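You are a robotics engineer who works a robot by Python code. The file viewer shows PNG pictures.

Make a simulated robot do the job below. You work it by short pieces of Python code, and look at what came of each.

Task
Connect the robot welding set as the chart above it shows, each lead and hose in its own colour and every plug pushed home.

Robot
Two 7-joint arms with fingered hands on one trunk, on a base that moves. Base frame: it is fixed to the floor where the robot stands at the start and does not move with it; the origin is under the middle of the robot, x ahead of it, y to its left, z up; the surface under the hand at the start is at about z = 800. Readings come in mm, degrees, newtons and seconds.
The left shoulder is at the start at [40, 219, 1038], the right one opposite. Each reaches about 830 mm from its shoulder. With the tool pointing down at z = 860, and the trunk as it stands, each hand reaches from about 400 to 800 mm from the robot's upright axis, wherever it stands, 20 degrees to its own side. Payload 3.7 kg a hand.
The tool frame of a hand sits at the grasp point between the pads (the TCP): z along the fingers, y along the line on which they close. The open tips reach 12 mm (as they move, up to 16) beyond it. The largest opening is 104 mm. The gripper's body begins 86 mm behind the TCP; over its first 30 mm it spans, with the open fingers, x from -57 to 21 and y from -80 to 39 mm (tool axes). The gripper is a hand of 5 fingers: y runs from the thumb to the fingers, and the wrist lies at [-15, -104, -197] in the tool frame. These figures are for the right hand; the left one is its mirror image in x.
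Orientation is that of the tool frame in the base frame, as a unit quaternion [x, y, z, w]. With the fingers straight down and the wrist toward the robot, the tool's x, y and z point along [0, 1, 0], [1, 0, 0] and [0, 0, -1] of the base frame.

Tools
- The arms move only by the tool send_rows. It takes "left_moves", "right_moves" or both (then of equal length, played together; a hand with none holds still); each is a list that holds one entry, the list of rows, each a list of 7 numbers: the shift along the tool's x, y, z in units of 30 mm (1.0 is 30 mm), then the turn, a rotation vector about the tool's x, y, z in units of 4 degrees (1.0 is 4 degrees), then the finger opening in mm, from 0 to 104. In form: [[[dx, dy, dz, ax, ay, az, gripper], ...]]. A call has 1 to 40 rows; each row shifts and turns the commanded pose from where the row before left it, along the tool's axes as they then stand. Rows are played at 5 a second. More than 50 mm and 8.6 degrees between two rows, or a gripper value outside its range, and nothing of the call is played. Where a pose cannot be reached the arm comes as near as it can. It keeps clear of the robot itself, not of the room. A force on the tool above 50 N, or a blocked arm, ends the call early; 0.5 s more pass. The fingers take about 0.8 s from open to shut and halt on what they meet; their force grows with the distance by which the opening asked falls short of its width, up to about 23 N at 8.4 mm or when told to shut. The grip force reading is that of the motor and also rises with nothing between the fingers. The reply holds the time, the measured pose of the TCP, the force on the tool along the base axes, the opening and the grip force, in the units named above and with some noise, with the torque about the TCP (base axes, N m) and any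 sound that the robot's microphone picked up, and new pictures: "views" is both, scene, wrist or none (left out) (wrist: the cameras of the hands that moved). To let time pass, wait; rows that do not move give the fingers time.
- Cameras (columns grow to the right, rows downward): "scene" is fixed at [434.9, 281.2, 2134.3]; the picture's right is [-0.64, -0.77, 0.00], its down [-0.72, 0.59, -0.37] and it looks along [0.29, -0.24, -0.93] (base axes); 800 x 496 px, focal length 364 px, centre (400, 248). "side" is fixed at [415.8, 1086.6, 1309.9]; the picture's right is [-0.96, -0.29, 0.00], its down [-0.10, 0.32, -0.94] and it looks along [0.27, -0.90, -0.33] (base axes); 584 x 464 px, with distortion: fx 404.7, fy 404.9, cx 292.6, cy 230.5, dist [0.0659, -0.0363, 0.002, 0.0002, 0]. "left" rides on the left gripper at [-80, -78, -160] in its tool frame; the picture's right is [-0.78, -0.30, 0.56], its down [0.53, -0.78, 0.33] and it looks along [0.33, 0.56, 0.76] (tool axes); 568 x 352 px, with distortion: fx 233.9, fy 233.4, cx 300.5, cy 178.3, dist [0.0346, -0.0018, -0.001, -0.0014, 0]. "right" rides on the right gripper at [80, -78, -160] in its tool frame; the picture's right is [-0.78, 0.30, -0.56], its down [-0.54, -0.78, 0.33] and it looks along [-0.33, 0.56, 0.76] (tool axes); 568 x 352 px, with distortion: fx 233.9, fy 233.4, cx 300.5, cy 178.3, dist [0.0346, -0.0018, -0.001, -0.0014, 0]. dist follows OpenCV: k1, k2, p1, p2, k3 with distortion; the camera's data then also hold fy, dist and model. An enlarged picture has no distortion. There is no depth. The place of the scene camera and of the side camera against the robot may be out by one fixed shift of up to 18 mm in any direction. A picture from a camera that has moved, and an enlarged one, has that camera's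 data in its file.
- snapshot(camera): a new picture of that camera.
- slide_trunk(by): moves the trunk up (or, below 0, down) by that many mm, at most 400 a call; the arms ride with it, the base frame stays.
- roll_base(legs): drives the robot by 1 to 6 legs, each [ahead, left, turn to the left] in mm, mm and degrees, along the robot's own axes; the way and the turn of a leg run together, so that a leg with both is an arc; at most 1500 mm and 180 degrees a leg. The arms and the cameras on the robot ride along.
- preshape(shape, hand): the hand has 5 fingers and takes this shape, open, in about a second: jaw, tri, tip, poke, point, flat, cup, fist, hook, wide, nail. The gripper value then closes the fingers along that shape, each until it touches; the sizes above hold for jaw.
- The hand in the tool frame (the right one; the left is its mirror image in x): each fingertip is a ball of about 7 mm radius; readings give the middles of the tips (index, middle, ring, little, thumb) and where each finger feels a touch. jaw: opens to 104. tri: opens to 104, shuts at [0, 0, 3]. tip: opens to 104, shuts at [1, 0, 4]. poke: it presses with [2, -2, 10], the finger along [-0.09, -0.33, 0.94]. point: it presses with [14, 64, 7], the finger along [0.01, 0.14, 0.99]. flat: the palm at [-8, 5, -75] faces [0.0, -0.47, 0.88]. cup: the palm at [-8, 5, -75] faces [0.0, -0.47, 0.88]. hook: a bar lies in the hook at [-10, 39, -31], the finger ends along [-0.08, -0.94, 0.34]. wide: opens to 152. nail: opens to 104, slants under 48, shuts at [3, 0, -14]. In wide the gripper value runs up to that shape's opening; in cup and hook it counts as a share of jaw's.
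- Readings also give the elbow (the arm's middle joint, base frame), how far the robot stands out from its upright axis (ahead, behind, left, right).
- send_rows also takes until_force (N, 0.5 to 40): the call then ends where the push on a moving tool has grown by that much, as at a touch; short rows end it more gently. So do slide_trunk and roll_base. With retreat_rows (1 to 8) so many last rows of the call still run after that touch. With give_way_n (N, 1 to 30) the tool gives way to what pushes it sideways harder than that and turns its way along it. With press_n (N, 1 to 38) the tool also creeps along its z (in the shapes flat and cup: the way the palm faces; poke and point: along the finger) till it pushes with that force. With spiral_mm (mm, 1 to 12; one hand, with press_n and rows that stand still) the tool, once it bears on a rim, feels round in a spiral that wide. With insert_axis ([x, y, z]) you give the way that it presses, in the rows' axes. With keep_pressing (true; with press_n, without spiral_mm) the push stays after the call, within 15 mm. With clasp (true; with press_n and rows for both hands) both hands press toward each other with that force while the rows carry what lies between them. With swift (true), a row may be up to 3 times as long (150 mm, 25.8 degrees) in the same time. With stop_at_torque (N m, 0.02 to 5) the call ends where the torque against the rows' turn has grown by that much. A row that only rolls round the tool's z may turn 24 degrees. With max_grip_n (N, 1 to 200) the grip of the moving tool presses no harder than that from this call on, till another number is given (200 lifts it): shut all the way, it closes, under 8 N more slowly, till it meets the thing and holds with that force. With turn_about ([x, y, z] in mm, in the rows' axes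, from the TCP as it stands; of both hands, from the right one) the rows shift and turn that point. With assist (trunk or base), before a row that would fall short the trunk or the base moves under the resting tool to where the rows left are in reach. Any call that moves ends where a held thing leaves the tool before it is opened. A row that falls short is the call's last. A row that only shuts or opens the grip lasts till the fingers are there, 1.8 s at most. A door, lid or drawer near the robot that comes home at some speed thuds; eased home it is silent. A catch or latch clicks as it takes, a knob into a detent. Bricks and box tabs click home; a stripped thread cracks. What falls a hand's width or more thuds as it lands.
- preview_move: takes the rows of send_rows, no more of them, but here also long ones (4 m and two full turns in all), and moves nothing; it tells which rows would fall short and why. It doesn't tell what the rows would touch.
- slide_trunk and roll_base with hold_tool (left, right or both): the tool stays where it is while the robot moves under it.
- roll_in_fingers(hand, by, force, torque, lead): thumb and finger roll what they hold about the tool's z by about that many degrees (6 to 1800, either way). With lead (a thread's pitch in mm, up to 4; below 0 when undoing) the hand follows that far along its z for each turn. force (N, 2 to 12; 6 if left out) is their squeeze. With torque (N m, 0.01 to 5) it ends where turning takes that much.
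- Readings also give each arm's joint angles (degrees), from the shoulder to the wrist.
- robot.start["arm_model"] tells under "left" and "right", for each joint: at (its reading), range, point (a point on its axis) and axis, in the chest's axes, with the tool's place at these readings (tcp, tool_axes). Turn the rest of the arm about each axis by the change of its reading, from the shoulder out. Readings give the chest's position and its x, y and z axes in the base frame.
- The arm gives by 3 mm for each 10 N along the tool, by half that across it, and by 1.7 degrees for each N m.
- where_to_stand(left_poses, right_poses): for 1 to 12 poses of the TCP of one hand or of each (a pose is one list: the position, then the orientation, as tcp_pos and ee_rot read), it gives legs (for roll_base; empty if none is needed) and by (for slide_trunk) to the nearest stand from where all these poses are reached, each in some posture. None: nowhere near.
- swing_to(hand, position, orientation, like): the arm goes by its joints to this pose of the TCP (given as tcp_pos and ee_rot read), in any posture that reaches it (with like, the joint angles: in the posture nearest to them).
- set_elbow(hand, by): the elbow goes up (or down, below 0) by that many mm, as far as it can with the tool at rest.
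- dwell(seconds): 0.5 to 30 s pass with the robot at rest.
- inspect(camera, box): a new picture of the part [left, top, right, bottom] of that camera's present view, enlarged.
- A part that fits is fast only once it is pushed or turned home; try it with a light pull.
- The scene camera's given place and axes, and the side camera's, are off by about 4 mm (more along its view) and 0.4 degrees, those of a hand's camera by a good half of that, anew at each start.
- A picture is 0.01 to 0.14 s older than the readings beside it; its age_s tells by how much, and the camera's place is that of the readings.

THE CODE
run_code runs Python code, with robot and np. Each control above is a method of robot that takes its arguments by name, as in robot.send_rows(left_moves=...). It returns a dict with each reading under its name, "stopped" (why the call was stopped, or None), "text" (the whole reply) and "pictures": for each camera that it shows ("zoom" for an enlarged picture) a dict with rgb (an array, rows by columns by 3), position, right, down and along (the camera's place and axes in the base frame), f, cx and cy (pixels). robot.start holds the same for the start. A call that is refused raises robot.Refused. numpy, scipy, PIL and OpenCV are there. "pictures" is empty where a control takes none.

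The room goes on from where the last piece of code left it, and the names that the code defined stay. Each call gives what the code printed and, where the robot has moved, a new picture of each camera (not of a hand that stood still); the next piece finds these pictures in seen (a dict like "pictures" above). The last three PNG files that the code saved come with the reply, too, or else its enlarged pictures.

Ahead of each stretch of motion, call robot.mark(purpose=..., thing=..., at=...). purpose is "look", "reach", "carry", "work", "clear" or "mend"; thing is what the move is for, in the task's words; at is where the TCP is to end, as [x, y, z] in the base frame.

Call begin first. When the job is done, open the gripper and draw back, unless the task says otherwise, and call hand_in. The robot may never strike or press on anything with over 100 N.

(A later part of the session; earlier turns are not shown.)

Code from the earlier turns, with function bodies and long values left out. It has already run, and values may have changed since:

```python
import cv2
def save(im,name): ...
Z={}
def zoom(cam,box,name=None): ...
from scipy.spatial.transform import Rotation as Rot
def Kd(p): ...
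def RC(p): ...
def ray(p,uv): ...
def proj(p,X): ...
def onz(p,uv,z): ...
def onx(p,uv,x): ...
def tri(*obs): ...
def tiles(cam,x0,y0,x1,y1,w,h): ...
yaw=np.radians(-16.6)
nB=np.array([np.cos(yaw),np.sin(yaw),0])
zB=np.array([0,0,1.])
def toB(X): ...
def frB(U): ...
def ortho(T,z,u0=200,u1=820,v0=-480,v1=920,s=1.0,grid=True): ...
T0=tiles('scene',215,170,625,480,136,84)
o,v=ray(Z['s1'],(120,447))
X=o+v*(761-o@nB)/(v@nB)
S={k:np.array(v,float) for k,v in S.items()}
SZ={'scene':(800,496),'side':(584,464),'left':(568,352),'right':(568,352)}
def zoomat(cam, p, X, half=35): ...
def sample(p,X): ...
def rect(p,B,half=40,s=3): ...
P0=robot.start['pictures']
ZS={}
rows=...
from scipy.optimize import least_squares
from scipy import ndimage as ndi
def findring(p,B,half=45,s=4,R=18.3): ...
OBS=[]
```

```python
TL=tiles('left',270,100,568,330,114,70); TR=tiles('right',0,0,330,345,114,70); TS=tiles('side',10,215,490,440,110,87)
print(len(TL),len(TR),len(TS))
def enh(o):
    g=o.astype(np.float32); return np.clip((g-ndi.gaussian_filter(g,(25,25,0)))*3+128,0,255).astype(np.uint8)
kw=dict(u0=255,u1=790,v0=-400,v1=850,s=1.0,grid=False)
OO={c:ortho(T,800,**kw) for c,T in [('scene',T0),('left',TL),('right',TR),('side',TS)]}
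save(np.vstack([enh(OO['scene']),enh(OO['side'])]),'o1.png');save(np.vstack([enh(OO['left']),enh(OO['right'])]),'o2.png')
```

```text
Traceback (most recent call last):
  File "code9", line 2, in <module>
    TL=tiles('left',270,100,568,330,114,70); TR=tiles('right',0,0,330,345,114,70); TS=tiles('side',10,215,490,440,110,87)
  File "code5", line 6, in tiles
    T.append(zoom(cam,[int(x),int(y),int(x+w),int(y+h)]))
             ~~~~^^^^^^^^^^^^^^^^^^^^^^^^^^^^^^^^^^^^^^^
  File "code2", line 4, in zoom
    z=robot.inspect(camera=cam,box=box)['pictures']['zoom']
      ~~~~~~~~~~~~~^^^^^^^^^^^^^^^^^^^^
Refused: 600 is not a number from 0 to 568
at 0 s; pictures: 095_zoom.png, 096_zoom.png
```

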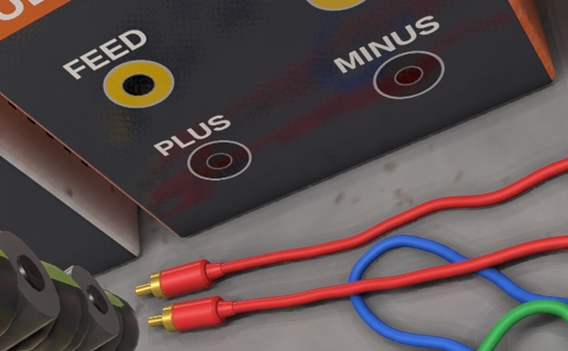

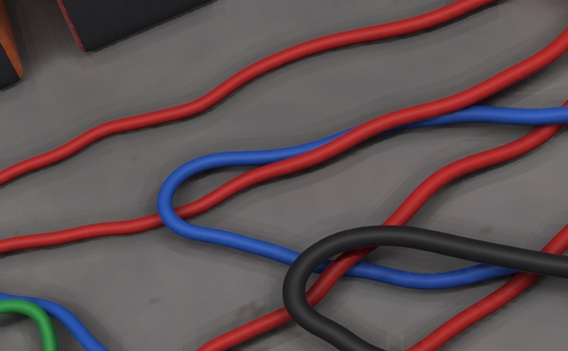

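```python
def tiles(cam,x0,y0,x1,y1,w,h):
    T=[];W,H=SZ[cam]
    for y in np.arange(y0,y1,h-6):
        for x in np.arange(x0,x1,w-6):
            xx=int(min(x,W-w));yy=int(min(y,H-h))
            T.append(zoom(cam,[xx,yy,xx+w,yy+h]))
    return T
TL=tiles('left',270,100,568,330,114,70); TR=tiles('right',0,0,330,345,114,70); TS=tiles('side',10,215,490,440,110,87)
def enh(o):
    g=o.astype(np.float32); return np.clip((g-ndi.gaussian_filter(g,(25,25,0)))*3+128,0,255).astype(np.uint8)
kw=dict(u0=255,u1=790,v0=-400,v1=850,s=1.0,grid=False)
OO={c:ortho(T,800,**kw) for c,T in [('scene',T0),('left',TL),('right',TR),('side',TS)]}
save(np.vstack([enh(OO['scene']),enh(OO['side'])]),'o1.png');save(np.vstack([enh(OO['left']),enh(OO['right'])]),'o2.png')
```

```text
at 0 s; pictures: o1.png, o2.png
```

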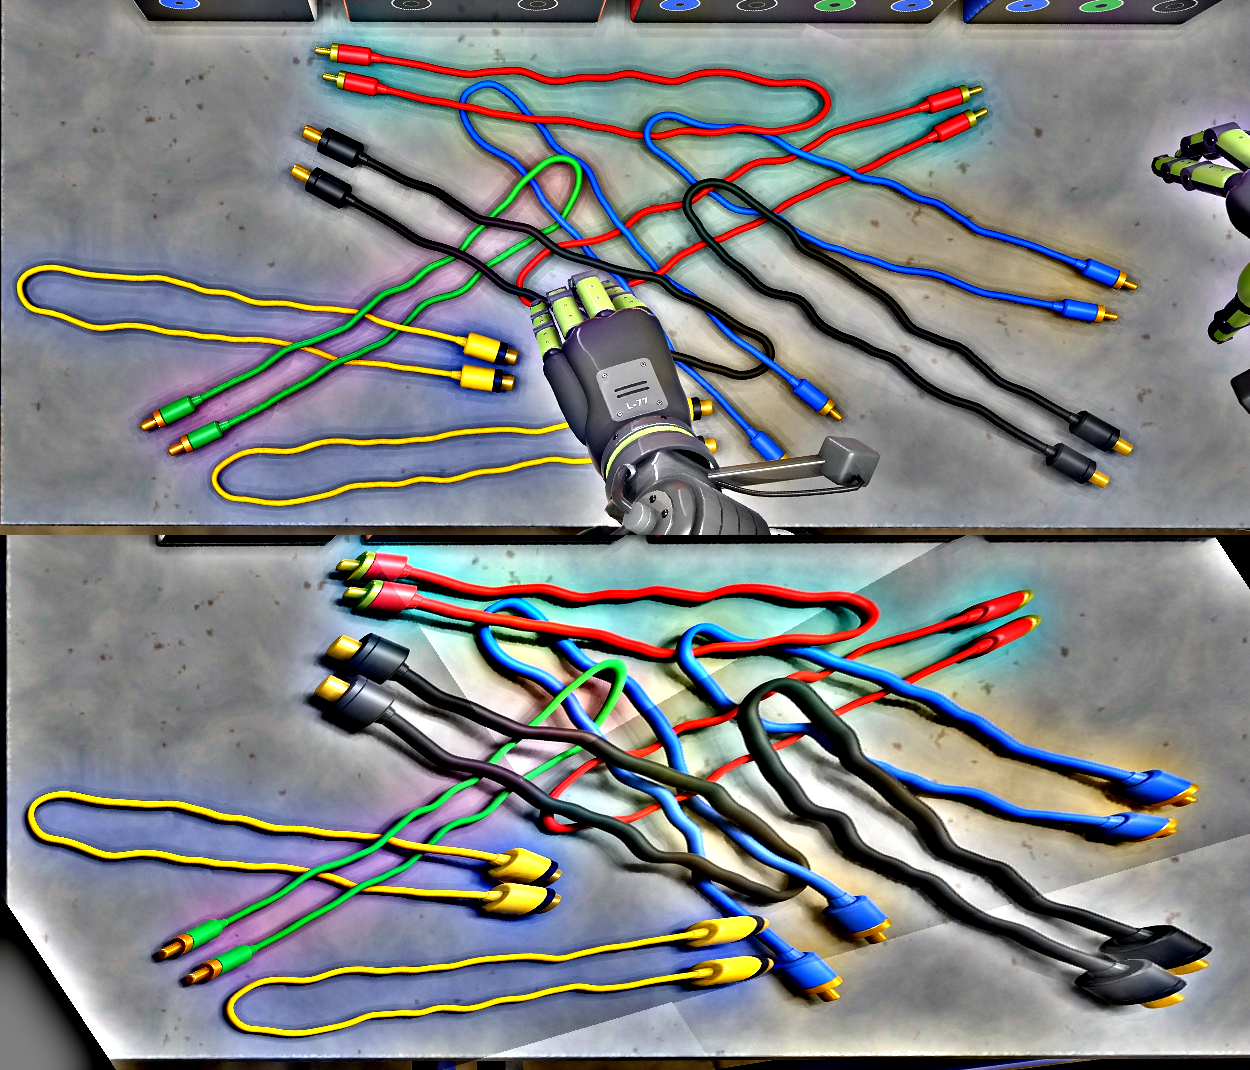

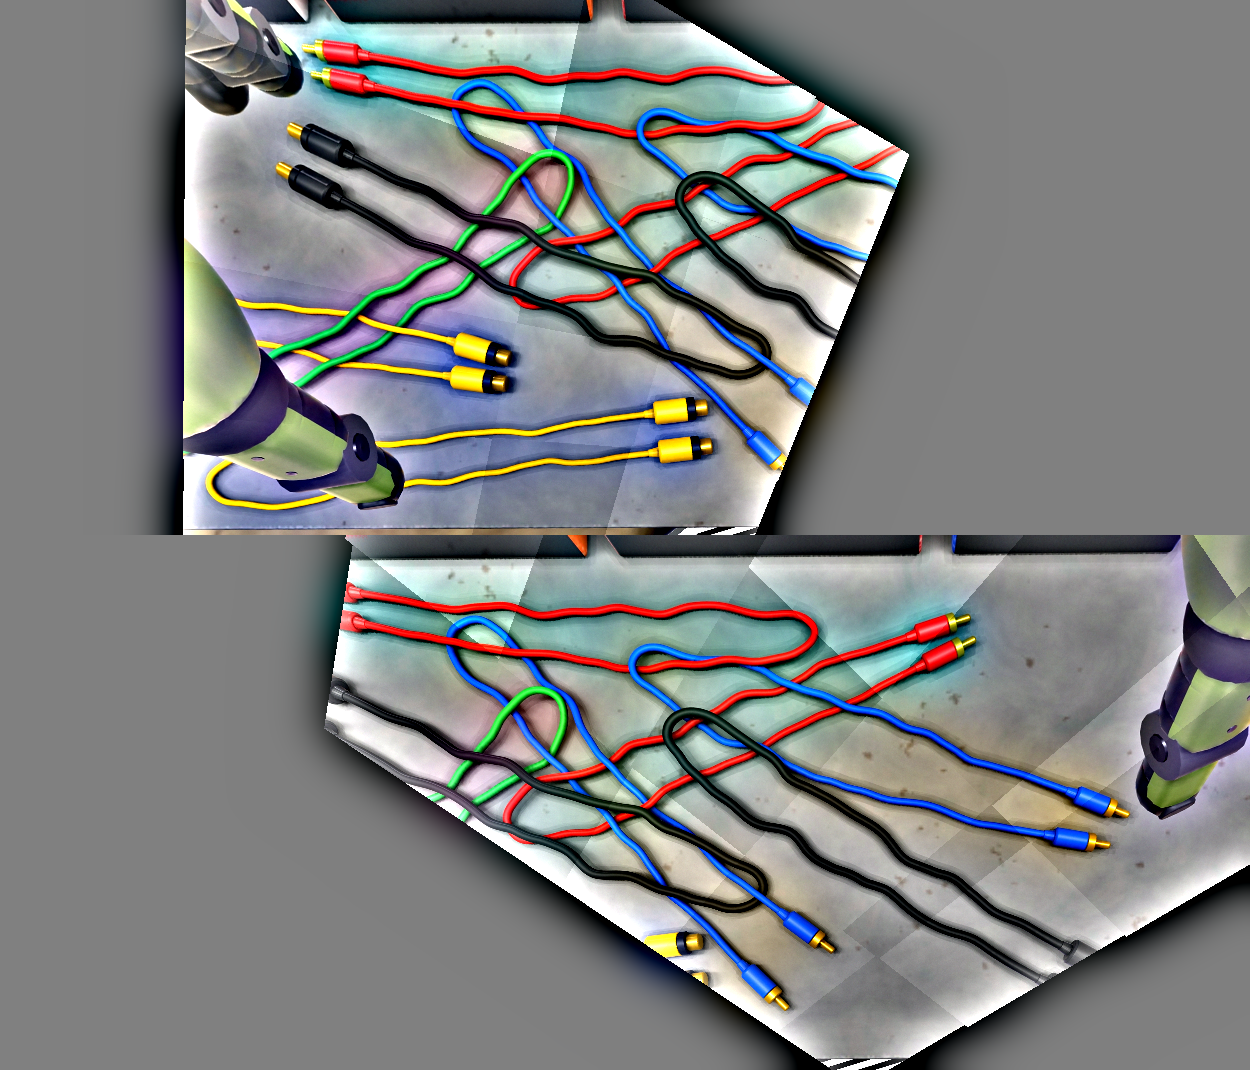

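```python
ST={'a':dict(scene=(876,233),side=(889,232),right=(869,230),left=(869,232)),'b':dict(scene=(1036,143),side=(1052,143),right=(1027,140)),
'c':dict(scene=(1051,262),side=(1066,259),right=(1042,259)),'d':dict(scene=(1099,178),side=(1113,177),right=(1089,174)),'e':dict(scene=(958,163),side=(972,162),right=(950,159)),
'f':dict(scene=(147,121),side=(155,122)),'g':dict(scene=(195,107),side=(204,108)),'h':dict(scene=(113,405),side=(122,403)),'i':dict(scene=(268,266),side=(278,265),left=(262,267)),
'j':dict(scene=(466,43),side=(474,46),left=(460,44),right=(460,43)),'k':dict(scene=(683,283),left=(676,283),right=(675,282)),'l':dict(scene=(1215,407),side=(1229,403)),'m':dict(scene=(1027,425),side=(1040,422)),'n':dict(scene=(1082,87),right=(1073,83))}
SO=[]
for n,d in ST.items():
    for cam,(c,r) in d.items():
        g=OO[cam][...,2].astype(np.float32); g=ndi.gaussian_filter(g,5)-ndi.gaussian_filter(g,1.8)
        w=g[r-4:r+5,c-4:c+5]; i,j=np.unravel_index(np.argmax(w),w.shape); r2,c2=r-4+i,c-4+j
        w=np.clip(g[r2-3:r2+4,c2-3:c2+4]-0.4*g[r2,c2],0,None); i,j=ndi.center_of_mass(w)
        X=frB([790-(r2-3+i),850-(c2-3+j),800]); dd=X-P0[cam]['position']; SO.append((cam,n,dd/np.linalg.norm(dd)))
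names=list(S); stn=list(ST); cams=list(SZ)
def unpack(x):
    cp={c:x[6*i:6*i+6] for i,c in enumerate(cams)}; k=24
    u0,dy,zl,zh,zt=x[k:k+5]; k+=5
    n_=np.array([np.cos(yaw+dy),np.sin(yaw+dy),0]); l_=np.array([-n_[1],n_[0],0])
    so={n:u0*n_+x[k+i]*l_+zB*(zl if S[n][2]<900 else zh) for i,n in enumerate(names)}; k+=len(names)
    st={n:np.array([x[k+2*i],x[k+2*i+1],zt]) for i,n in enumerate(stn)}
    return cp,so,st
def res(x,show=False):
    cp,so,st=unpack(x); r=[]
    for cam,n,d,X,sg in [(o[0],o[2],o[3],so[o[2]],0.25) for o in OBS]+[(o[0],o[1],o[2],st[o[1]],0.6) for o in SO]:
        o=P0[cam]['position']+cp[cam][:3]; v=Rot.from_rotvec(cp[cam][3:]).apply(d)
        e=np.cross(X-o,v); r+=list(e/sg)
        if show and np.linalg.norm(e)>0.6: print(cam,n,e)
    for c in ['left','right']: r+=list(cp[c][:3]/2.0)+list(cp[c][3:]/np.radians(0.25))
    for c in ['scene','side']: r+=list(cp[c][:3]/12)+list(cp[c][3:]/np.radians(0.4))
    r+=list((cp['scene'][:3]-cp['side'][:3])/6)
    return np.array(r)
x0=np.concatenate([np.zeros(24),[760,0,870,955,800],[S[n][1] for n in names],np.concatenate([frB([790-ST[n]['scene'][1],850-ST[n]['scene'][0],800])[:2] for n in stn])])
sol=least_squares(res,x0,loss='soft_l1',x_scale='jac'); cp,so,st=unpack(sol.x); res(sol.x,True)
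for c in cams: print(c,cp[c][:3],np.round(np.degrees(cp[c][3:]),2).tolist())
print(sol.x[24],np.degrees(yaw+sol.x[25]),sol.x[26:29]); print({n:round(float(v),1) for n,v in zip(names,sol.x[29:])})
```

```text
scipy/ndimage/_measurements.py:1550: RuntimeWarning: invalid value encountered in scalar divide
  results = [sum_labels(input * grids[dir].astype(float), labels, index) / normalizer
Traceback (most recent call last):
  File "code11", line 32, in <module>
    sol=least_squares(res,x0,loss='soft_l1',x_scale='jac'); cp,so,st=unpack(sol.x); res(sol.x,True)
ValueError: Residuals are not finite in the initial point.
at 0 s; pictures: none, as the robot has not moved
```

```python
SO=[o for o in SO if np.all(np.isfinite(o[2]))]
sol=least_squares(res,x0,loss='soft_l1',x_scale='jac'); cp,so,st=unpack(sol.x); res(sol.x,True)
for c in cams: print(c,cp[c][:3],np.round(np.degrees(cp[c][3:]),2).tolist())
print(sol.x[24],np.degrees(yaw+sol.x[25]),sol.x[26:29]); print({n:round(float(v),1) for n,v in zip(names,sol.x[29:])})
```

```text
side a [ 1.8  1.4 -3.2]
right a [-0.3 -2.  -0. ]
side b [-1.3  0.6 -2.2]
right b [ 0.6 -0.5  0.4]
scene c [-0.9  0.5 -0.3]
right c [ 0.6 -0.5  0.3]
scene d [ 1.3 -6.9  3.7]
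side d [ 0.7  1.1 -3.1]
right d [-2.5 -0.1 -0.7]
scene e [-0.7 -0.3  0.1]
side e [ 5.3  2.1 -4.2]
right e [ 0.2 -0.8  0.3]
scene f [-0.1 -2.6 -0.4]
side f [ 4.5  3.6 -0.5]
scene g [ 0.5 -5.9 -0.5]
side g [-0.   0.7 -0.9]
scene h [0.7 0.3 0.1]
side h [-6.2 -1.8 -0.2]
side i [-2.2 -0.8  0.1]
left i [ 0.6 -0.2  0.2]
scene j [ 0.1 -1.7  0.2]
side j [  2.3   8.  -12.9]
left j [ 0.8 -2.7  0.2]
right j [-3.8  3.9 -1. ]
scene k [-4.1  2.3 -0.8]
left k [-0.1 -1.   0.1]
right k [ 3.  -0.4  0.9]
scene l [-0.2 -1.1  0.6]
side l [ 5.1  0.5 -3. ]
scene n [-0.4  0.4 -0.3]
scene [  4.2   7.1 -11.7] [-0.52, 0.19, 0.55]
side [  3.3 -17.5 -11.1] [-0.09, 0.06, 0.05]
left [ 1.8 -0.3 -1. ] [-0.4, -0.08, 0.06]
right [-2.4  0.5  1.9] [-0.39, -0.19, -0.14]
765.0291238208116 -16.042356465230963 [868.4 952.2 805.9]
{'C_COLD': 646.4, 'C_HOT': 568.1, 'FEED': 429.6, 'ROBOT': 310.9, 'PLUS': 429.0, 'MINUS': 310.2, 'HOTOUT': 176.7, 'CONTROL': 67.2, 'HOTIN': -42.4, 'COLDIN': 176.3, 'POWER': 103.6, 'GAS': 30.0, 'COLDOUT': -42.8, 'W_HOT': -172.1, 'SIGNAL': -272.3, 'W_COLD': -152.3, 'W_GAS': -222.2, 'WORK': -292.1}
at 0 s; pictures: none, as the robot has not moved
```

```python
print(OO['scene'].shape)
def hp(o):
    g=o.astype(np.float32).mean(2); return ndi.gaussian_filter(g,1.0)/(ndi.gaussian_filter(g,6)+1)-1
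HP={c:hp(OO[c]) for c in OO}
rows=[]
for cam in cams:
    r_=[]
    for n,d in ST.items():
        c,r=d.get(cam,d['scene']); c=min(c,1224)
        r_.append(cv2.resize(np.clip(HP[cam][r-25:r+25,c-25:c+25]*800+128,0,255).astype(np.uint8),(100,100)))
    rows.append(np.hstack(r_))
save(np.vstack(rows),'st.png')
```

```text
(535, 1250, 3)
at 0 s; pictures: st.png
```

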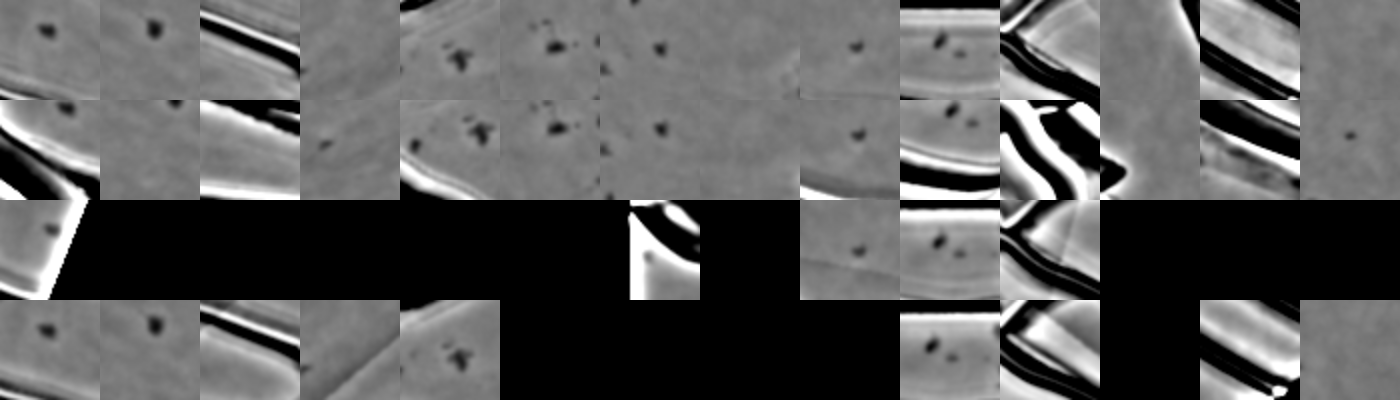

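```python
def tmask(c):
    h=HP[c]; o=OO[c].astype(np.float32); sat=(o.max(2)-o.min(2))/(o.max(2)+1)
    bad=(sat>0.33)|(o.mean(2)<50)|(np.abs(h)>0.28)
    return ~ndi.binary_dilation(bad,iterations=12)
M={c:tmask(c) for c in cams}
def blobs(c):
    h=ndi.gaussian_filter(HP[c],0.8); m=(h==ndi.minimum_filter(h,9))&(h<-0.055)&M[c]; out=[]
    for r,cc in zip(*np.nonzero(m)):
        if r<30 or r>510 or cc<8 or cc>1240: continue
        w=np.clip(-h[r-4:r+5,cc-4:cc+5]+0.4*h[r,cc],0,None); i,j=ndi.center_of_mass(w); out.append((cc-4+j,r-4+i))
    return np.array(out)
BL={c:blobs(c) for c in cams}; print({c:len(BL[c]) for c in cams})
def pred(c,q):
    if c=='side': return q+np.array([9+q[0]*0.008,-9-q[0]*0.003+q[1]*0.0])
    if c=='left': return q+np.array([-6,1.])
    return q+np.array([-8,-2.])
ST={};SO=[]
for k,q in enumerate(BL['scene']):
    d={'scene':q}
    for c in ['side','left','right']:
        e=np.linalg.norm(BL[c]-pred(c,q),axis=1)
        if e.min()<(8 if c=='side' else 4): d[c]=BL[c][e.argmin()]
    if len(d)>1:
        ST[k]=d; print(q,{c:d[c]-q for c in d if c!='scene'})
        for cam,(c,r) in d.items():
            dd=frB([790-r,850-c,800])-P0[cam]['position']; SO.append((cam,k,dd/np.linalg.norm(dd)))
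stn=list(ST)
x0=np.concatenate([np.zeros(24),[760,0,870,955,800],[S[n][1] for n in names],np.concatenate([frB([790-ST[n]['scene'][1],850-ST[n]['scene'][0],800])[:2] for n in stn])])
sol=least_squares(res,x0,loss='soft_l1',x_scale='jac'); cp,so,st=unpack(sol.x); res(sol.x,True)
for c in cams: print(c,cp[c][:3],np.round(np.degrees(cp[c][3:]),2).tolist())
print(sol.x[24],np.degrees(yaw+sol.x[25]),sol.x[26:29]); print({n:round(float(v),1) for n,v in zip(names,sol.x[29:])})
```

```text
{'scene': 64, 'side': 77, 'left': 10, 'right': 36}
[460.5  38.3] {'left': array([-6.5,  1.5])}
[246.8  51.1] {'side': array([ 10.1, -10.6])}
[497.2  51.8] {'left': array([-6.1,  0.5]), 'right': array([-10. ,   0.9])}
[77.3 55. ] {'side': array([ 7.5, -8.9])}
[533.6  56.5] {'left': array([-5.8,  0.5]), 'right': array([-8.6,  0.6])}
[295.5  60.6] {'side': array([ 11. , -10.7])}
[150.5  63.1] {'side': array([ 8.5, -9.3])}
[200.6  76.9] {'side': array([ 9.4, -9.6])}
[266.   77.7] {'side': array([ 10.5, -10.1])}
[187.  81.] {'side': array([ 9.2, -9.4])}
[1055.2   95.9] {'right': array([-9.2, -5. ])}
[199.7 106.3] {'side': array([ 9.5, -9.1])}
[171.3 116.4] {'side': array([ 9. , -8.7])}
[149.4 119.3] {'side': array([ 8.8, -8.4])}
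[ 62.7 122.9] {'side': array([ 7.3, -7.7])}
[ 94.5 129.7] {'side': array([ 7.8, -7.8])}
[1037.9  132.3] {'right': array([-8.6, -4.9])}
[174.3 140.1] {'side': array([ 9.2, -8.3])}
[990.4 142.6] {'right': array([-8.3, -4.3])}
[188.1 159.7] {'side': array([ 9.5, -8.1])}
[962.6 167.2] {'right': array([-7.9, -3.8])}
[930.5 173.1] {'right': array([-7.8, -3.6])}
[1073.   188.8] {'right': array([-7.9, -5.4])}
[154.3 194.5] {'side': array([ 9. , -7.1])}
[221.1 202.8] {'side': array([10.1, -7.6]), 'left': array([-5.6,  3.3])}
[154.5 216.2] {'side': array([ 9.1, -6.9])}
[227.7 216.6] {'side': array([10.2, -7.3]), 'left': array([-5.4,  3.3])}
[913.8 221.6] {'right': array([-7.1, -4. ])}
[874.5 223. ] {'side': array([ 22.6, -12.4]), 'right': array([-6.9, -3. ])}
[241.2 227.7] {'side': array([10.4, -7.3]), 'left': array([-5.3,  3.4])}
[949.8 239.3] {'side': array([ 24.3, -12.9]), 'right': array([-6.7, -4.1])}
[271.2 264.1] {'side': array([11. , -6.9]), 'left': array([-4.8,  3.1])}
[926.  297.1] {'right': array([-5.9, -3.9])}
[999.5 321.3] {'right': array([-5.9, -5. ])}
[933.9 360.8] {'right': array([-5.3, -3.9])}
[ 37.9 405.8] {'side': array([ 8.1, -3.3])}
[153.3 478. ] {'side': array([ 9.7, -2.7])}
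[156.2 505.3] {'side': array([ 9.8, -2.1])}
[176.8 505.5] {'side': array([10.4, -2.4])}
right 5 [-0.5 -0.  -0.4]
scene [ 1.2  2.1 -3.3] [-0.03, 0.13, 0.44]
side [-2.5  0.6 -5.4] [0.13, 0.12, 0.1]
left [ 1.6 -0.6 -0.8] [-0.04, 0.16, 0.03]
right [-1.5  0.5  1.1] [-0.14, 0.14, -0.3]
764.5235325933405 -16.32733097129413 [862.1 947.2 802.1]
{'C_COLD': 657.7, 'C_HOT': 577.7, 'FEED': 437.4, 'ROBOT': 317.3, 'PLUS': 437.4, 'MINUS': 317.2, 'HOTOUT': 182.0, 'CONTROL': 71.8, 'HOTIN': -38.3, 'COLDIN': 182.1, 'POWER': 108.9, 'GAS': 34.8, 'COLDOUT': -38.4, 'W_HOT': -168.5, 'SIGNAL': -268.8, 'W_COLD': -148.4, 'W_GAS': -218.6, 'WORK': -288.6}
at 0 s; pictures: none, as the robot has not moved
```

```python
yaw=yaw+sol.x[25]
nB=np.array([np.cos(yaw),np.sin(yaw),0]); lB=np.array([-np.sin(yaw),np.cos(yaw),0])
SOCK={n:toB(so[n]) for n in names}; ZT=sol.x[28]; UP=sol.x[24]
st0=robot.start
CORR={}
for c in cams:
    if c in('scene','side'): CORR[c]=(cp[c][:3].copy(),Rot.from_rotvec(cp[c][3:]).as_matrix())
    else:
        Rc=RC(P0[c]); CORR[c]=(Rc@cp[c][:3],Rc@Rot.from_rotvec(cp[c][3:]).as_matrix()@Rc.T)  # in camera axes
def fix(p,cam):
    if p is None or p.get('fixed'): return p
    q=dict(p); Rc=RC(p); t,Rr=CORR[cam]
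    if cam in('left','right'): t=Rc.T@t; Rr=Rc.T@Rr@Rc
    q['position']=np.array(p['position'])+t; M_=(Rr@Rc.T).T
    q['right'],q['down'],q['along']=M_; q['fixed']=True; q['cam']=cam; return q
T0f=[fix(p,'scene') for p in T0]; TLf=[fix(p,'left') for p in TL]; TRf=[fix(p,'right') for p in TR]; TSf=[fix(p,'side') for p in TS]
def onu(p,uv,u=None):
    o,v=ray(p,uv); return toB(o+v*((UP if u is None else u)-o@nB)/(v@nB))
s1=fix(Z['s1'],'side'); s2=fix(Z['s2'],'side')
print('cooler top',onu(s1,(17,194)),onu(s1,(253,111)),'pulse',onu(s1,(297,64)),'feeder',onu(s2,(109,148)),onu(s2,(337,73)),'wrist',onu(s2,(359,66)),onu(s2,(478,25)))
zoom('side',[380,130,584,464],'body'); zoom('right',[230,110,480,340],'hand'); 
save(ortho(T0f,ZT+10,u0=205,v0=-410,v1=910),'ortho.png')
```

```text
cooler top [ 764.5  701.3 1028.9] [ 764.5  536.9 1031.3] pulse [ 764.5  498.3 1051.4] feeder [ 764.5  222.  1031.7] [ 764.5  -73.5 1031.2] wrist [ 764.5 -108.4 1030.9] [ 764.5 -322.8 1032.1]
at 0 s; pictures: body.png, hand.png, ortho.png
```

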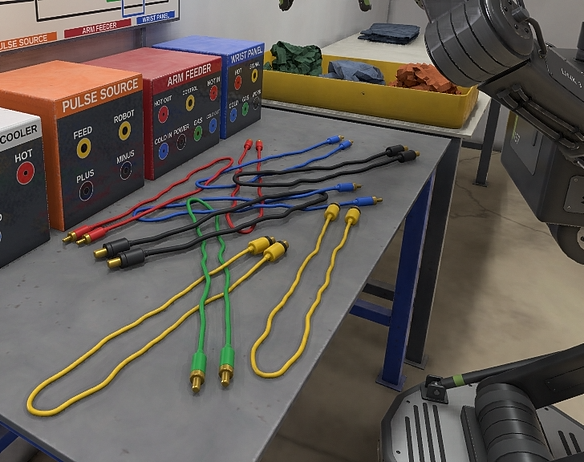

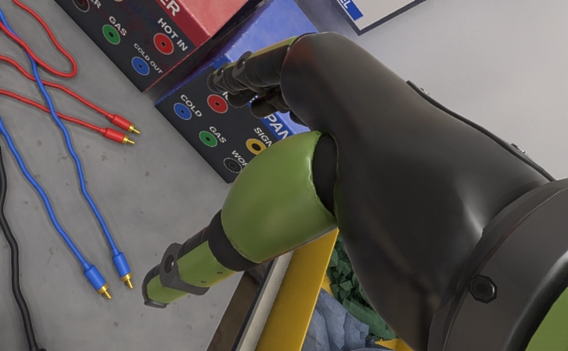

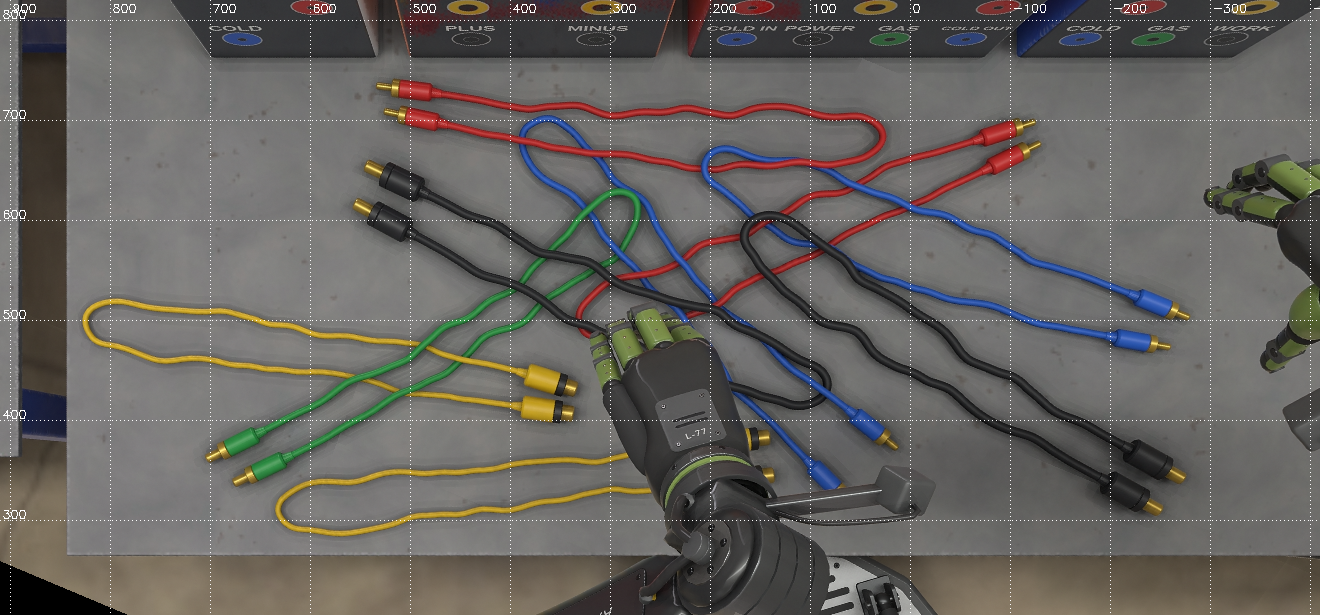

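```python
b1=fix(zoom('side',[370,340,526,464],'b1'),'side'); b2=fix(zoom('scene',[400,300,700,486],'b2'),'scene'); b3=fix(zoom('side',[440,150,584,330],'b3'),'side')
sd=fix(P0['side'],'side'); sc=fix(P0['scene'],'scene')
bd=fix(Z['body'],'side')
print('blue leg foot',toB(onz(bd,(378,381),0)),toB(onz(bd,(401,390),0)),'dark leg',toB(onz(bd,(420,366),0)))
print('bench corners',toB(onz(sc,(276,473),ZT)),toB(onz(sc,(620,318),ZT)))
```

```text
blue leg foot [ 346.4 -389.1    0. ] [ 277.1 -389.3    0. ] dark leg [ 250.2 -532.2    0. ]
bench corners [272.3 843.7 802.1] [ 260.6 -447.1  802.1]
at 0 s; pictures: b1.png, b2.png, b3.png
```

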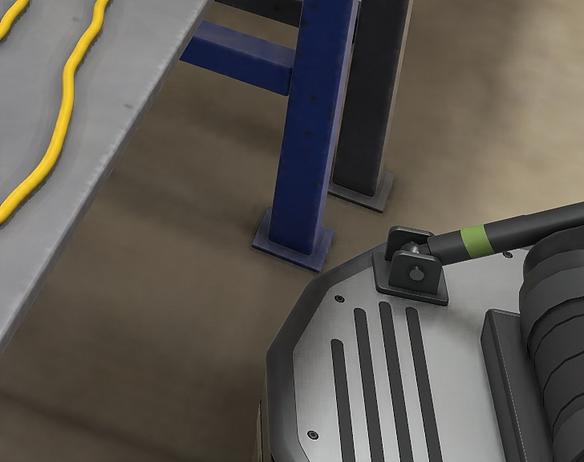

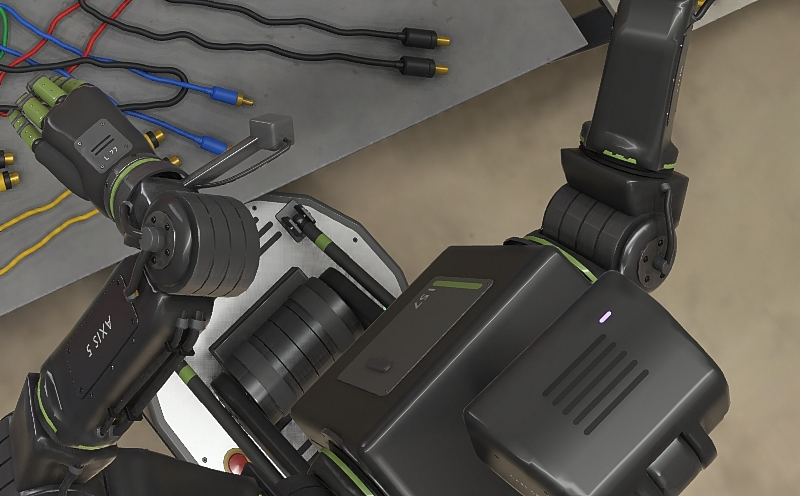

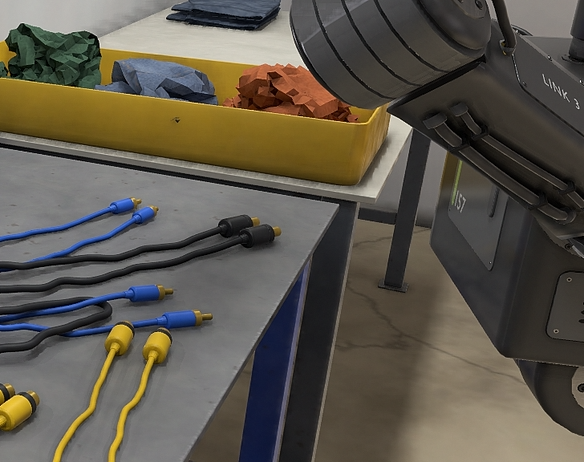

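```python
print('green band',*tri((b1,(476,238)),(b2,(323,241))))
print('bolt',*tri((b1,(339,299)),(b2,(254,213))), *tri((b1,(508,254)),(b2,(355,240))))
for uv in [(262,196),(305,196),(360,224),(404,272),(150,415),(185,470)]: print(onz(b2,uv,255))
print('chest green',*tri((b3,(459,172)),(b2,(455,285))))
print('chest lower corner',[onz(b2,(292,415),z) for z in (850,900,950)],[ onz(b2,(447,247),z) for z in (1000,1100)])
AM=robot.start['arm_model']
def rotm(a,t):
    a=np.array(a)/np.linalg.norm(a); K=np.array([[0,-a[2],a[1]],[a[2],0,-a[0]],[-a[1],a[0],0]])
    return np.eye(3)+np.sin(t)*K+(1-np.cos(t))*K@K
def fk(h,q):
    m=AM[h]; R=np.eye(3); t=np.zeros(3); pts=[];axs=[]
    for i in range(7):
        p=R@np.array(m['point'][i])+t; a=R@np.array(m['axis'][i]); pts.append(p);axs.append(a)
        Ri=rotm(a,np.radians(q[i]-m['at'][i])); R=Ri@R; t=Ri@(t-p)+p
    return R@np.array(m['tcp'])+t,R@np.array(m['tool_axes']).T,np.array(pts),np.array(axs)
for h in('left','right'):
    p,R,pts,ax=fk(h,st0[h+'_joint angles']); C=np.array(st0['chest axes']).T
    print(C@p+st0['chest position'],st0[h+'_tcp_pos']); 
    p,R,pts,ax=fk(h,np.zeros(7)); print(p,np.round(R,2).tolist()); print(pts); print(np.round(ax,2).tolist())
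```

```text
green band [  84.2 -163.7  309.6] [1.3 1.3]
bolt [ 190.5 -114.2  255.7] [3.1 3.1] [  38.4 -224.4  250.5] [0.4 0.4]
[ 199.  -146.2  255. ]
[ 149.3 -207.3  255. ]
[  52.7 -250.1  255. ]
[ -52.  -251.9  255. ]
[ 68.2 250.1 255. ]
[-28.1 259.1 255. ]
chest green [ 96.  -77.7 983.3] [2.2 2.2]
chest lower corner [array([ 81.1, 133. , 850. ]), array([ 94.9, 138.9, 900. ]), array([108.8, 144.7, 950. ])] [array([ 129.4,  -94.3, 1000. ]), array([ 156.5,  -60.9, 1100. ])]
[ 454.2  159.4 1209.3] [456.2, 158.6, 1208.3]
[   4.4  204.2 -829.8] [[-0.0, 0.8, -0.6], [1.0, -0.0, -0.0], [-0.0, -0.6, -0.8]]
[[  38.6  151.     0.6]
 [  38.6  219.5    0.6]
 [  38.7  219.5  -94.6]
 [  59.   219.5 -316.6]
 [  39.2  219.4 -410.4]
 [  39.4  219.4 -609.4]
 [  39.5  219.3 -664.4]]
[[0.0, -1.0, 0.0], [1.0, -0.0, 0.0], [-0.0, 0.0, 1.0], [0.0, -1.0, 0.0], [-0.0, 0.0, 1.0], [0.0, -1.0, 0.0], [-0.0, 0.0, 1.0]]
[ 428.5 -238.7 1224.1] [429.0, -238.0, 1222.9]
[   4.5 -204.  -829.7] [[0.0, 0.8, -0.6], [1.0, -0.0, -0.0], [-0.0, -0.6, -0.8]]
[[  38.6 -150.2    0.7]
 [  38.6 -218.7    0.7]
 [  38.8 -218.8  -94.5]
 [  59.  -218.9 -316.5]
 [  39.2 -218.9 -410.2]
 [  39.4 -218.9 -609.3]
 [  39.6 -218.9 -664.3]]
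[[0.0, -1.0, 0.0], [-1.0, 0.0, -0.0], [0.0, -0.0, -1.0], [-0.0, -1.0, 0.0], [0.0, -0.0, -1.0], [-0.0, -1.0, 0.0], [0.0, -0.0, -1.0]]
at 0 s; pictures: none, as the robot has not moved
```

```python
RB=np.array([nB,lB,zB]).T   # bench axes in base frame
def Rg(h,psi,t,r=0):
    # tool orientation in BENCH axes: plug direction psi (deg, left of +u), tilt t, roll r about plug axis (+ = wrist to the finger side)
    d=np.array([np.cos(np.radians(psi)),np.sin(np.radians(psi)),0]); t=np.radians(t)
    z=-zB*np.cos(t)+d*np.sin(t); x=d*np.cos(t)+zB*np.sin(t)
    if h=='left': x=-x
    R=np.array([x,np.cross(z,x),z]).T
    return rotm(d,np.radians(r)*(1 if h=='right' else -1))@R
ZERO={h:fk(h,np.zeros(7)) for h in AM}
def ikall(h,p,R,n=37):
    # p,R in chest axes -> list of (q, elbow, margin)
    p0,R0,pts,ax=ZERO[h]; Sh=pts[1]; W0=pts[5]; Rw=R@R0.T; W=p+Rw@(W0-p0); sg=1 if h=='left' else -1
    D=np.linalg.norm(W-Sh); a=pts[3]-Sh; b=W0-pts[3]; a[1]=b[1]=0
    q4s=np.radians(np.arange(8,145,0.25)); bb=np.stack([b[0]*np.cos(q4s)-b[2]*np.sin(q4s),0*q4s,b[0]*np.sin(q4s)+b[2]*np.cos(q4s)],1)
    L=np.linalg.norm(a+bb,axis=1)
    if D>L[0] or D<L[-1]: return []
    q4=np.interp(-D,-L,q4s); R4=rotm([0,-1,0],q4); w=a+R4@b; e=(W-Sh)/D
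    c=np.cross(w/D,e); Ra=rotm(c,np.arctan2(np.linalg.norm(c),w@e/D)) if np.linalg.norm(c)>1e-9 else np.eye(3)
    sw=np.linspace(-np.pi,np.pi,n*2,endpoint=False)
    Rs=Rot.from_rotvec(sw[:,None]*e)*Rot.from_matrix(Ra)
    E=Rs.as_euler('YXZ',degrees=True); Wr=((Rs*Rot.from_matrix(R4)).inv()*Rot.from_matrix(Rw)).as_euler('ZYZ',degrees=True)
    el=Sh+Rs.apply(a); rg=np.array(AM[h]['range']); out=[]
    wrap=lambda x:(x+180)%360-180
    for f1 in(0,1):
      E1=E if not f1 else np.stack([wrap(E[:,0]+180),wrap(180-E[:,1]),wrap(E[:,2]+180)],1)
      for f2 in(0,1):
        W1=Wr if not f2 else np.stack([wrap(Wr[:,0]+180),-Wr[:,1],wrap(Wr[:,2]+180)],1)
        q=np.stack([-E1[:,0],sg*E1[:,1],sg*E1[:,2],np.full(len(E),np.degrees(q4)),sg*W1[:,0],-W1[:,1],sg*W1[:,2]],1)
        m=np.minimum(q-rg[:,0],rg[:,1]-q).min(1)
        out+=[(q[i],el[i],m[i]) for i in np.nonzero(m>0)[0]]
    return out
for h in AM:
    p,R,_,_=fk(h,AM[h]['at']); o=ikall(h,p+[0,0,-30],R); q=min(o,key=lambda s:np.abs(s[0]-AM[h]['at']).sum()); print(q, fk(h,q[0])[0]-p)
def feas(h,B,R,stand,br=None):
    ub,vb,hd,zc=stand; Rh=rotm(zB,np.radians(hd)); p=Rh.T@(np.array(B)-[ub,vb,zc]); o=ikall(h,p,Rh.T@R,18); best=None
    for q,el,m in o:
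        e=Rh@el+[ub,vb,zc]
        if e[2]<900 and e[0]>190: continue
        if abs(el[1])<200 and el[0]<170: continue
        if br is not None and np.sign(q[5])!=br: continue
        if best is None or m>best[2]: best=(q,e,m)
    return best
PL={'RA1':(729,495,84),'RA2':(702,488,78),'KA1':(640,508,62),'KA2':(599,520,60),'G1':(378,672,119),'G2':(353,645,118),
'YA1':(439,362,-104),'YA2':(410,365,-95),'YB1':(381,170,-86),'YB2':(343,165,-86),'BA1':(393,40,-132),'BA2':(342,82,-135),
'RB1':(689,-90,-74),'RB2':(663,-97,-63),'BB1':(517,-247,-114),'BB2':(479,-226,-99),'KB1':(359,-238,-120),'KB2':(323,-215,-118)}
vs=np.arange(-300,901,100)
print(' '*14,' '.join('%4d'%v for v in vs))
for n,(u,v,psi) in PL.items():
    for h in AM:
        r=[feas(h,(u,v,812),Rg(h,psi,12),(100,vb,0,1100)) for vb in vs]
        print('%-8s%-6s'%(n,h),' '.join('%4d'%x[2] if x else '   .' for x in r))
for n,B in SOCK.items():
    for h in AM:
        r=[feas(h,B-[25,0,0],Rg(h,0,12,10),(100,vb,0,1100)) for vb in vs]
        print('%-8s%-6s'%(n,h),' '.join('%4d'%x[2] if x else '   .' for x in r))
```

```text
(array([ 119.1,   33.4,  -62.1,   89.6,   82.7, -113.3,   53.1]), array([274. , 378.9, 142.7]), np.float64(1.7078586885626805)) [ -0.3   0.7 -29.6]
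(array([ 124.7,   45.5,  -65.5,   91.5,  -91.2,  112.9, -134.6]), array([ 227.5, -431.7,  142.1]), np.float64(2.1338347543456138)) [ -0.5  -0.5 -29.8]
               -300 -200 -100    0  100  200  300  400  500  600  700  800  900
RA1     left      .    .    .    .    .    .    .    .    .    .    .    .    .
RA1     right     .    .    .    .    .    .    .   20   38   52   61   64   60
RA2     left      .    .    .    .    .    .    .    .    .    .    .    .    .
RA2     right     .    .    .    .    .    .    1   23   40   51   54   59   69
KA1     left      .    .    .   19   15   13   10    .    .    .    .    .    .
KA1     right     .    .    .    .    .    .    .   18   34   39   37   38   46
KA2     left      .    .    8   22   14   12   12   11    .    .    .    .    .
KA2     right     .    .    .    .    .    .    .   17   30   32   28   28   35
G1      left      .    .    .   21   30   21   16   26   31   37   33   16    .
G1      right     .    .    .    .    .    .    .    5   22   10    .    .    0
G2      left      .    .    .   29   30   22   17   25   27   35   29   11    .
G2      right     .    .    .    .    .    .    .    8   19    3    .    .    .
YA1     left     46   45   37   20    7    1    3   13   27    9    .    .    .
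YA1     right     .    .    .    .    .    .   19   28   28   23   17   14   27
YA2     left     49   39   30   12    .    .    .    9   19    5    .    .    .
YA2     right     .    .    .    .    .    .   17   30   29   22   17   13   23
YB1     left     24    6    .    .    .    6   13    1    .    .    .    .    .
YB1     right     .    .    .    .   14   28   29   21   16   16   21   32   39
YB2     left     20    2    .    .    .    4    7    .    .    .    .    .    .
YB2     right     .    .    .    .   16   30   26   20   14   21   27   33   42
BA1     left     21    8    2    3   12   27   11    .    .    .    .    .    .
BA1     right     .    .   18   36   39   34   32   20   23   24    9    .    .
BA2     left     23    7    .    .    0   14   16    .    .    .    .    .    .
BA2     right     .    .   13   31   31   23   22   26   27   29   25    .    .
RB1     left     50   49   40   22    0    .    .    .    .    .    .    .    .
RB1     right     .    .    .    .    .    .    .    .    .    .    .    .    .
RB2     left     42   39   36   19    .    .    .    .    .    .    .    .    .
RB2     right     .    .    .    .    .   10   20    .    .    .    .    .    .
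BB1     left     21   29   30   12    .    .    .    .    .    .    .    .    .
BB1     right    15   27   24   19   16   20   13    .    .    .    .    .    .
BB2     left      9   18   29   11    .    .    .    .    .    .    .    .    .
BB2     right    11   25   23   22   17   13   25   23    .    .    .    .    .
KB1     left      .    3   18   10    .    .    .    .    .    .    .    .    .
KB1     right    29   36   28   27   19   21   30   28    .    .    .    .    .
KB2     left      .    .   11   11    .    .    .    .    .    .    .    .    .
KB2     right    24   32   22   19   19   27   28   34   23    .    .    .    .
C_COLD  left      .    .    .    .   16   37   32   29   26   16    .    .    .
C_COLD  right     .    .    .    .    .    .    .    .    .    .   13   26   28
C_HOT   left      .    .    .    .   33   27   24   24   18    .    .    .    .
C_HOT   right     .    .    .    .    .    .    .    .    .    5   22   25   28
FEED    left      .    .   26   31   29   26   23   11    .    .    .    .    .
FEED    right     .    .    .    .    .    .    .    .   16   25   26   27   31
ROBOT   left      .   33   31   27   24   21    .    .    .    .    .    .    .
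ROBOT   right     .    .    .    .    .    .    .   19   24   24   28   33    .
PLUS    left      .    .   27   35   30   28   27   11    .    .    .    .    .
PLUS    right     .    .    .    .    .    .    .    .   18   27   29   33   38
MINUS   left      .   34   35   31   30   26    3    .    .    .    .    .    .
MINUS   right     .    .    .    .    .    .    .   21   28   31   34   40    .
HOTOUT  left     33   28   24   24   19    .    .    .    .    .    .    .    .
HOTOUT  right     .    .    .    .    .    2   22   24   27   31   33    .    .
CONTROL left     27   25   25   18    .    .    .    .    .    .    .    .    .
CONTROL right     .    .    .    .    8   22   25   28   32   29    .    .    .
HOTIN   left     26   25   16    .    .    .    .    .    .    .    .    .    .
HOTIN   right     .    .    .   11   23   26   29   31   25    .    .    .    .
COLDIN  left     40   34   31   28   21    .    .    .    .    .    .    .    .
COLDIN  right     .    .    .    .    .    4   26   29   31   34   34    .    .
POWER   left     35   32   30   24    .    .    .    .    .    .    .    .    .
POWER   right     .    .    .    .    .   22   29   31   35   40    .    .    .
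GAS     left     30   28   27   10    .    .    .    .    .    .    .    .    .
GAS     right     .    .    .    .   18   27   29   33   38    .    .    .    .
COLDOUT left     29   27   17    .    .    .    .    .    .    .    .    .    .
COLDOUT right     .    .    .   12   27   28   30   35   26    .    .    .    .
W_HOT   left     22    9    .    .    .    .    .    .    .    .    .    .    .
W_HOT   right     .    .   17   25   25   27   32    .    .    .    .    .    .
SIGNAL  left      8    .    .    .    .    .    .    .    .    .    .    .    .
SIGNAL  right     .   18   25   25   27   32    .    .    .    .    .    .    .
W_COLD  left     26   15    .    .    .    .    .    .    .    .    .    .    .
W_COLD  right     .    .   14   26   28   31   36   22    .    .    .    .    .
W_GAS   left     21    .    .    .    .    .    .    .    .    .    .    .    .
W_GAS   right     .    4   26   29   31   34   33    .    .    .    .    .    .
WORK    left      .    .    .    .    .    .    .    .    .    .    .    .    .
WORK    right     .   22   29   31   35   40    .    .    .    .    .    .    .
at 0 s; pictures: none, as the robot has not moved
```

```python
def table(ub,hd,zc,roll):
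    vs=np.arange(-200,801,100); print('stand u',ub,'heading',hd,'zc',zc,'roll',roll)
    print(' '*8,' '.join('%3d'%(v/10) for v in vs),' | right')
    for n,(u,v,psi) in PL.items():
        print('%-8s'%n,'  | '.join(' '.join('%3d'%x[2] if x else '  .' for x in [feas(h,(u,v,812),Rg(h,psi,27),(ub,vb,hd,zc),br=-1 if h=='left' else 1) for vb in vs]) for h in AM))
    for n,B in SOCK.items():
        print('%-8s'%n,'  | '.join(' '.join('%3d'%x[2] if x else '  .' for x in [feas(h,B-[25,0,0],Rg(h,0,27,roll),(ub,vb,hd,zc),br=-1 if h=='left' else 1) for vb in vs]) for h in AM))
table(90,0,1100,25)
table(90,0,1200,25)
```

```text
stand u 90 heading 0 zc 1100 roll 25
         -20 -10   0  10  20  30  40  50  60  70  80  | right
RA1        .   .   .   .   .   .   .   .   .   .   .  |   .   .   .   .   .   6  28  40  46  44  17
RA2        .   .   .   .   .   .   .   .   .   .   .  |   .   .   .   .   .  11  29  31  33  44  37
KA1        .   .  22  11   4   7   .   .   .   .   .  |   .   .   .   .   .   7  23  25  19  17  25
KA2        .  32  19   9  12  13   8   .   .   .   .  |   .   .   .   .   .   5  21  24  16  12  18
G1         .   .  19  24  13  13  22  25  30  23   5  |   .   .   .   .   .   .  14  14  11   3   3
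G2         .   .  27  22  12  14  25  27  32  20   0  |   .   .   .   .   .   0  15   9   4   .   0
YA1       40  38  32  17   9   7  13  26  18   0   .  |   .   .   .   .   .   6  21  22  18  13  12
YA2       35  35  23   9   0   .   7  21  15   .   .  |   .   .   .   .   .   5  20  22  18  12  12
YB1       16   1   .   .   2  18  10   .   .   .   .  |   .   .   .   4  18  23  18  12   9  14  27
YB2       12   .   .   .   .  15   7   .   .   .   .  |   .   .   .   7  22  25  21  13  12  20  28
BA1       21  12  11  17  29  19   0   .   .   .   .  |   .   8  27  33  29  25  15  20  23   7   .
BA2       19   8   3   6  17  25   7   .   .   .   .  |   .   4  24  39  36  27  22  14  27  25   .
RB1       51  47  30  11   .   .   .   .   .   .   .  |   .   .   .   .   .   .   .   .   .   .   .
RB2       42  44  27   8   .   .   .   .   .   .   .  |   .   .   .   .  10  13  15   .   .   .   .
BB1       32  37  19   .   .   .   .   .   .   .   .  |  12  13  14  10  18  10   .   .   .   .   .
BB2       18  30  20   1   .   .   .   .   .   .   .  |  12  17  17  13  10  21  29   .   .   .   .
KB1        5  17  19   2   .   .   .   .   .   .   .  |  33  28  25  15  12  25  32   .   .   .   .
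KB2        .   9  21   4   .   .   .   .   .   .   .  |  32  30  28  17  14  21  33  31   .   .   .
C_COLD     .   .   .  28  49  40  30  23  20  13   .  |   .   .   .   .   .   .   .   .  10  30  39
C_HOT      .   .  12  43  40  31  23  18  17   .   .  |   .   .   .   .   .   .   .   4  26  34  34
FEED       .  36  40  36  28  21  17   8   .   .   .  |   .   .   .   .   .   .  15  32  34  36  39
ROBOT     42  39  35  26  20  17   2   .   .   .   .  |   .   .   .   .   .  19  34  36  38  40  44
PLUS       .  36  47  38  28  22  20   8   .   .   .  |   .   .   .   .   .   .  15  33  39  43  46
MINUS     43  46  35  27  21  20   2   .   .   .   .  |   .   .   .   .   .  19  35  38  41  45  50
HOTOUT    40  32  24  18  18   .   .   .   .   .   .  |   .   .   .   2  25  34  35  37  39  42   .
CONTROL   31  23  18  17   .   .   .   .   .   .   .  |   .   .   6  27  33  34  36  39  39   .   .
HOTIN     22  17  14   .   .   .   .   .   .   .   .  |   .   9  28  32  34  37  40  36   .   .   .
COLDIN    42  32  24  20  18   .   .   .   .   .   .  |   .   .   .   2  26  37  39  42  46  42   .
POWER     35  26  21  20   .   .   .   .   .   .   .  |   .   .   .  21  35  37  40  45  49   .   .
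GAS       28  22  20   8   .   .   .   .   .   .   .  |   .   .  15  33  39  42  46  50  23   .   .
COLDOUT   23  20  14   .   .   .   .   .   .   .   .  |   .   9  29  39  41  44  48  36   .   .   .
W_HOT     17   6   .   .   .   .   .   .   .   .   .  |  16  33  35  37  39  43  21   .   .   .   .
SIGNAL     6   .   .   .   .   .   .   .   .   .   .  |  33  35  37  39  43  21   .   .   .   .   .
W_COLD    20  12   .   .   .   .   .   .   .   .   .  |  11  31  39  41  45  49  32   .   .   .   .
W_GAS     18   .   .   .   .   .   .   .   .   .   .  |  26  37  39  42  46  42   .   .   .   .   .
WORK       .   .   .   .   .   .   .   .   .   .   .  |  35  37  40  45  49   .   .   .   .   .   .
stand u 90 heading 0 zc 1200 roll 25
         -20 -10   0  10  20  30  40  50  60  70  80  | right
RA1        .   .   .   .   .   .   .   .   .   .   .  |   .   .   .   .   .   .  22  32  39  40  19
RA2        .   .   .   .   .   .   .   .   .   .   .  |   .   .   .   .   .   4  23  18  21  35  29
KA1        .   .   .  18  10   .   .   .   .   .   .  |   .   .   .   .   .   3  17  14   6   3  14
KA2        .   .  24  15  11  14   8   .   .   .   .  |   .   .   .   .   .   2  15  14   5   .   7
G1         .   .   5  20  19  20  28  28  32  21   .  |   .   .   .   .   .   .   7   0   4  16  16
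G2         .   .  20  21  21  21  30  30  33  18   .  |   .   .   .   .   .   1   3   .   2  11  13
YA1       42  48  42  29  21  20  25  37  19   0   .  |   .   .   .   .   .   .  20  22  23  18  20
YA2       44  40  34  21  13  13  19  32  17   .   .  |   .   .   .   .   .   1  19  23  23  18  19
YB1       28  14   7   8  15  29  14   .   .   .   .  |   .   .   .   1  18  23  23  18  18  20  27
YB2       24  10   3   4  12  27  13   .   .   .   .  |   .   .   .   5  20  22  23  20  15  20  27
BA1       32  24  23  29  37  19   .   .   .   .   .  |   .   2  24  33  33  28  23  20  24   .   .
BA2       30  20  16  19  28  27   8   .   .   .   .  |   .   0  22  38  35  32  29  26  28  23   .
RB1       57  43  27   5   .   .   .   .   .   .   .  |   .   .   .   .   .   .   .   .   .   .   .
RB2       53  41  24   3   .   .   .   .   .   .   .  |   .   .   .   .   .   .   .   .   .   .   .
BB1       43  35  17   .   .   .   .   .   .   .   .  |   .  16  16  15  17   .   .   .   .   .   .
BB2       29  38  20   0   .   .   .   .   .   .   .  |  11  18  17  20  17  24  11   .   .   .   .
KB1       18  29  22   3   .   .   .   .   .   .   .  |  32  31  30  22  21  25  29   .   .   .   .
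KB2       11  21  25   7   .   .   .   .   .   .   .  |  31  33  31  24  23  20  34  20   .   .   .
C_COLD     .   .   .   .  48  42  33  28  24   9   .  |   .   .   .   .   .   .   .   .   3  27  40
C_HOT      .   .   8  51  42  31  24  20  17   .   .  |   .   .   .   .   .   .   .   3  26  38  40
FEED       .  35  49  37  28  22  20   8   .   .   .  |   .   .   .   .   .   .  14  33  39  43  47
ROBOT     42  47  35  26  21  20   1   .   .   .   .  |   .   .   .   .   .  19  36  38  41  46  50
PLUS       .  23  51  40  32  27  23   0   .   .   .  |   .   .   .   .   .   .  10  31  41  43  48
MINUS     32  50  38  31  26  20   .   .   .   .   .  |   .   .   .   .   .  15  34  42  42  48  42
HOTOUT    43  32  24  20  17   .   .   .   .   .   .  |   .   .   .   2  26  38  40  43  47  41   .
CONTROL   31  23  20  15   .   .   .   .   .   .   .  |   .   .   5  27  39  41  44  48  38   .   .
HOTIN     23  20  14   .   .   .   .   .   .   .   .  |   .   8  29  40  42  45  49  35   .   .   .
COLDIN    45  35  29  26  15   .   .   .   .   .   .  |   .   .   .   .  23  39  44  44  48  31   .
POWER     37  30  26  19   .   .   .   .   .   .   .  |   .   .   .  17  35  43  42  48  40   .   .
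GAS       32  27  23   .   .   .   .   .   .   .   .  |   .   .  11  31  41  43  48  46   .   .   .
COLDOUT   28  25  10   .   .   .   .   .   .   .   .  |   .   2  27  40  45  46  51  22   .   .   .
W_HOT     20   6   .   .   .   .   .   .   .   .   .  |  16  34  39  42  47  52  19   .   .   .   .
SIGNAL     6   .   .   .   .   .   .   .   .   .   .  |  34  39  42  47  52  19   .   .   .   .   .
W_COLD    23   7   .   .   .   .   .   .   .   .   .  |   6  28  41  44  46  49  13   .   .   .   .
W_GAS     15   .   .   .   .   .   .   .   .   .   .  |  23  39  44  44  48  31   .   .   .   .   .
WORK       .   .   .   .   .   .   .   .   .   .   .  |  35  42  42  48  41   .   .   .   .   .   .
at 0 s; pictures: none, as the robot has not moved
```

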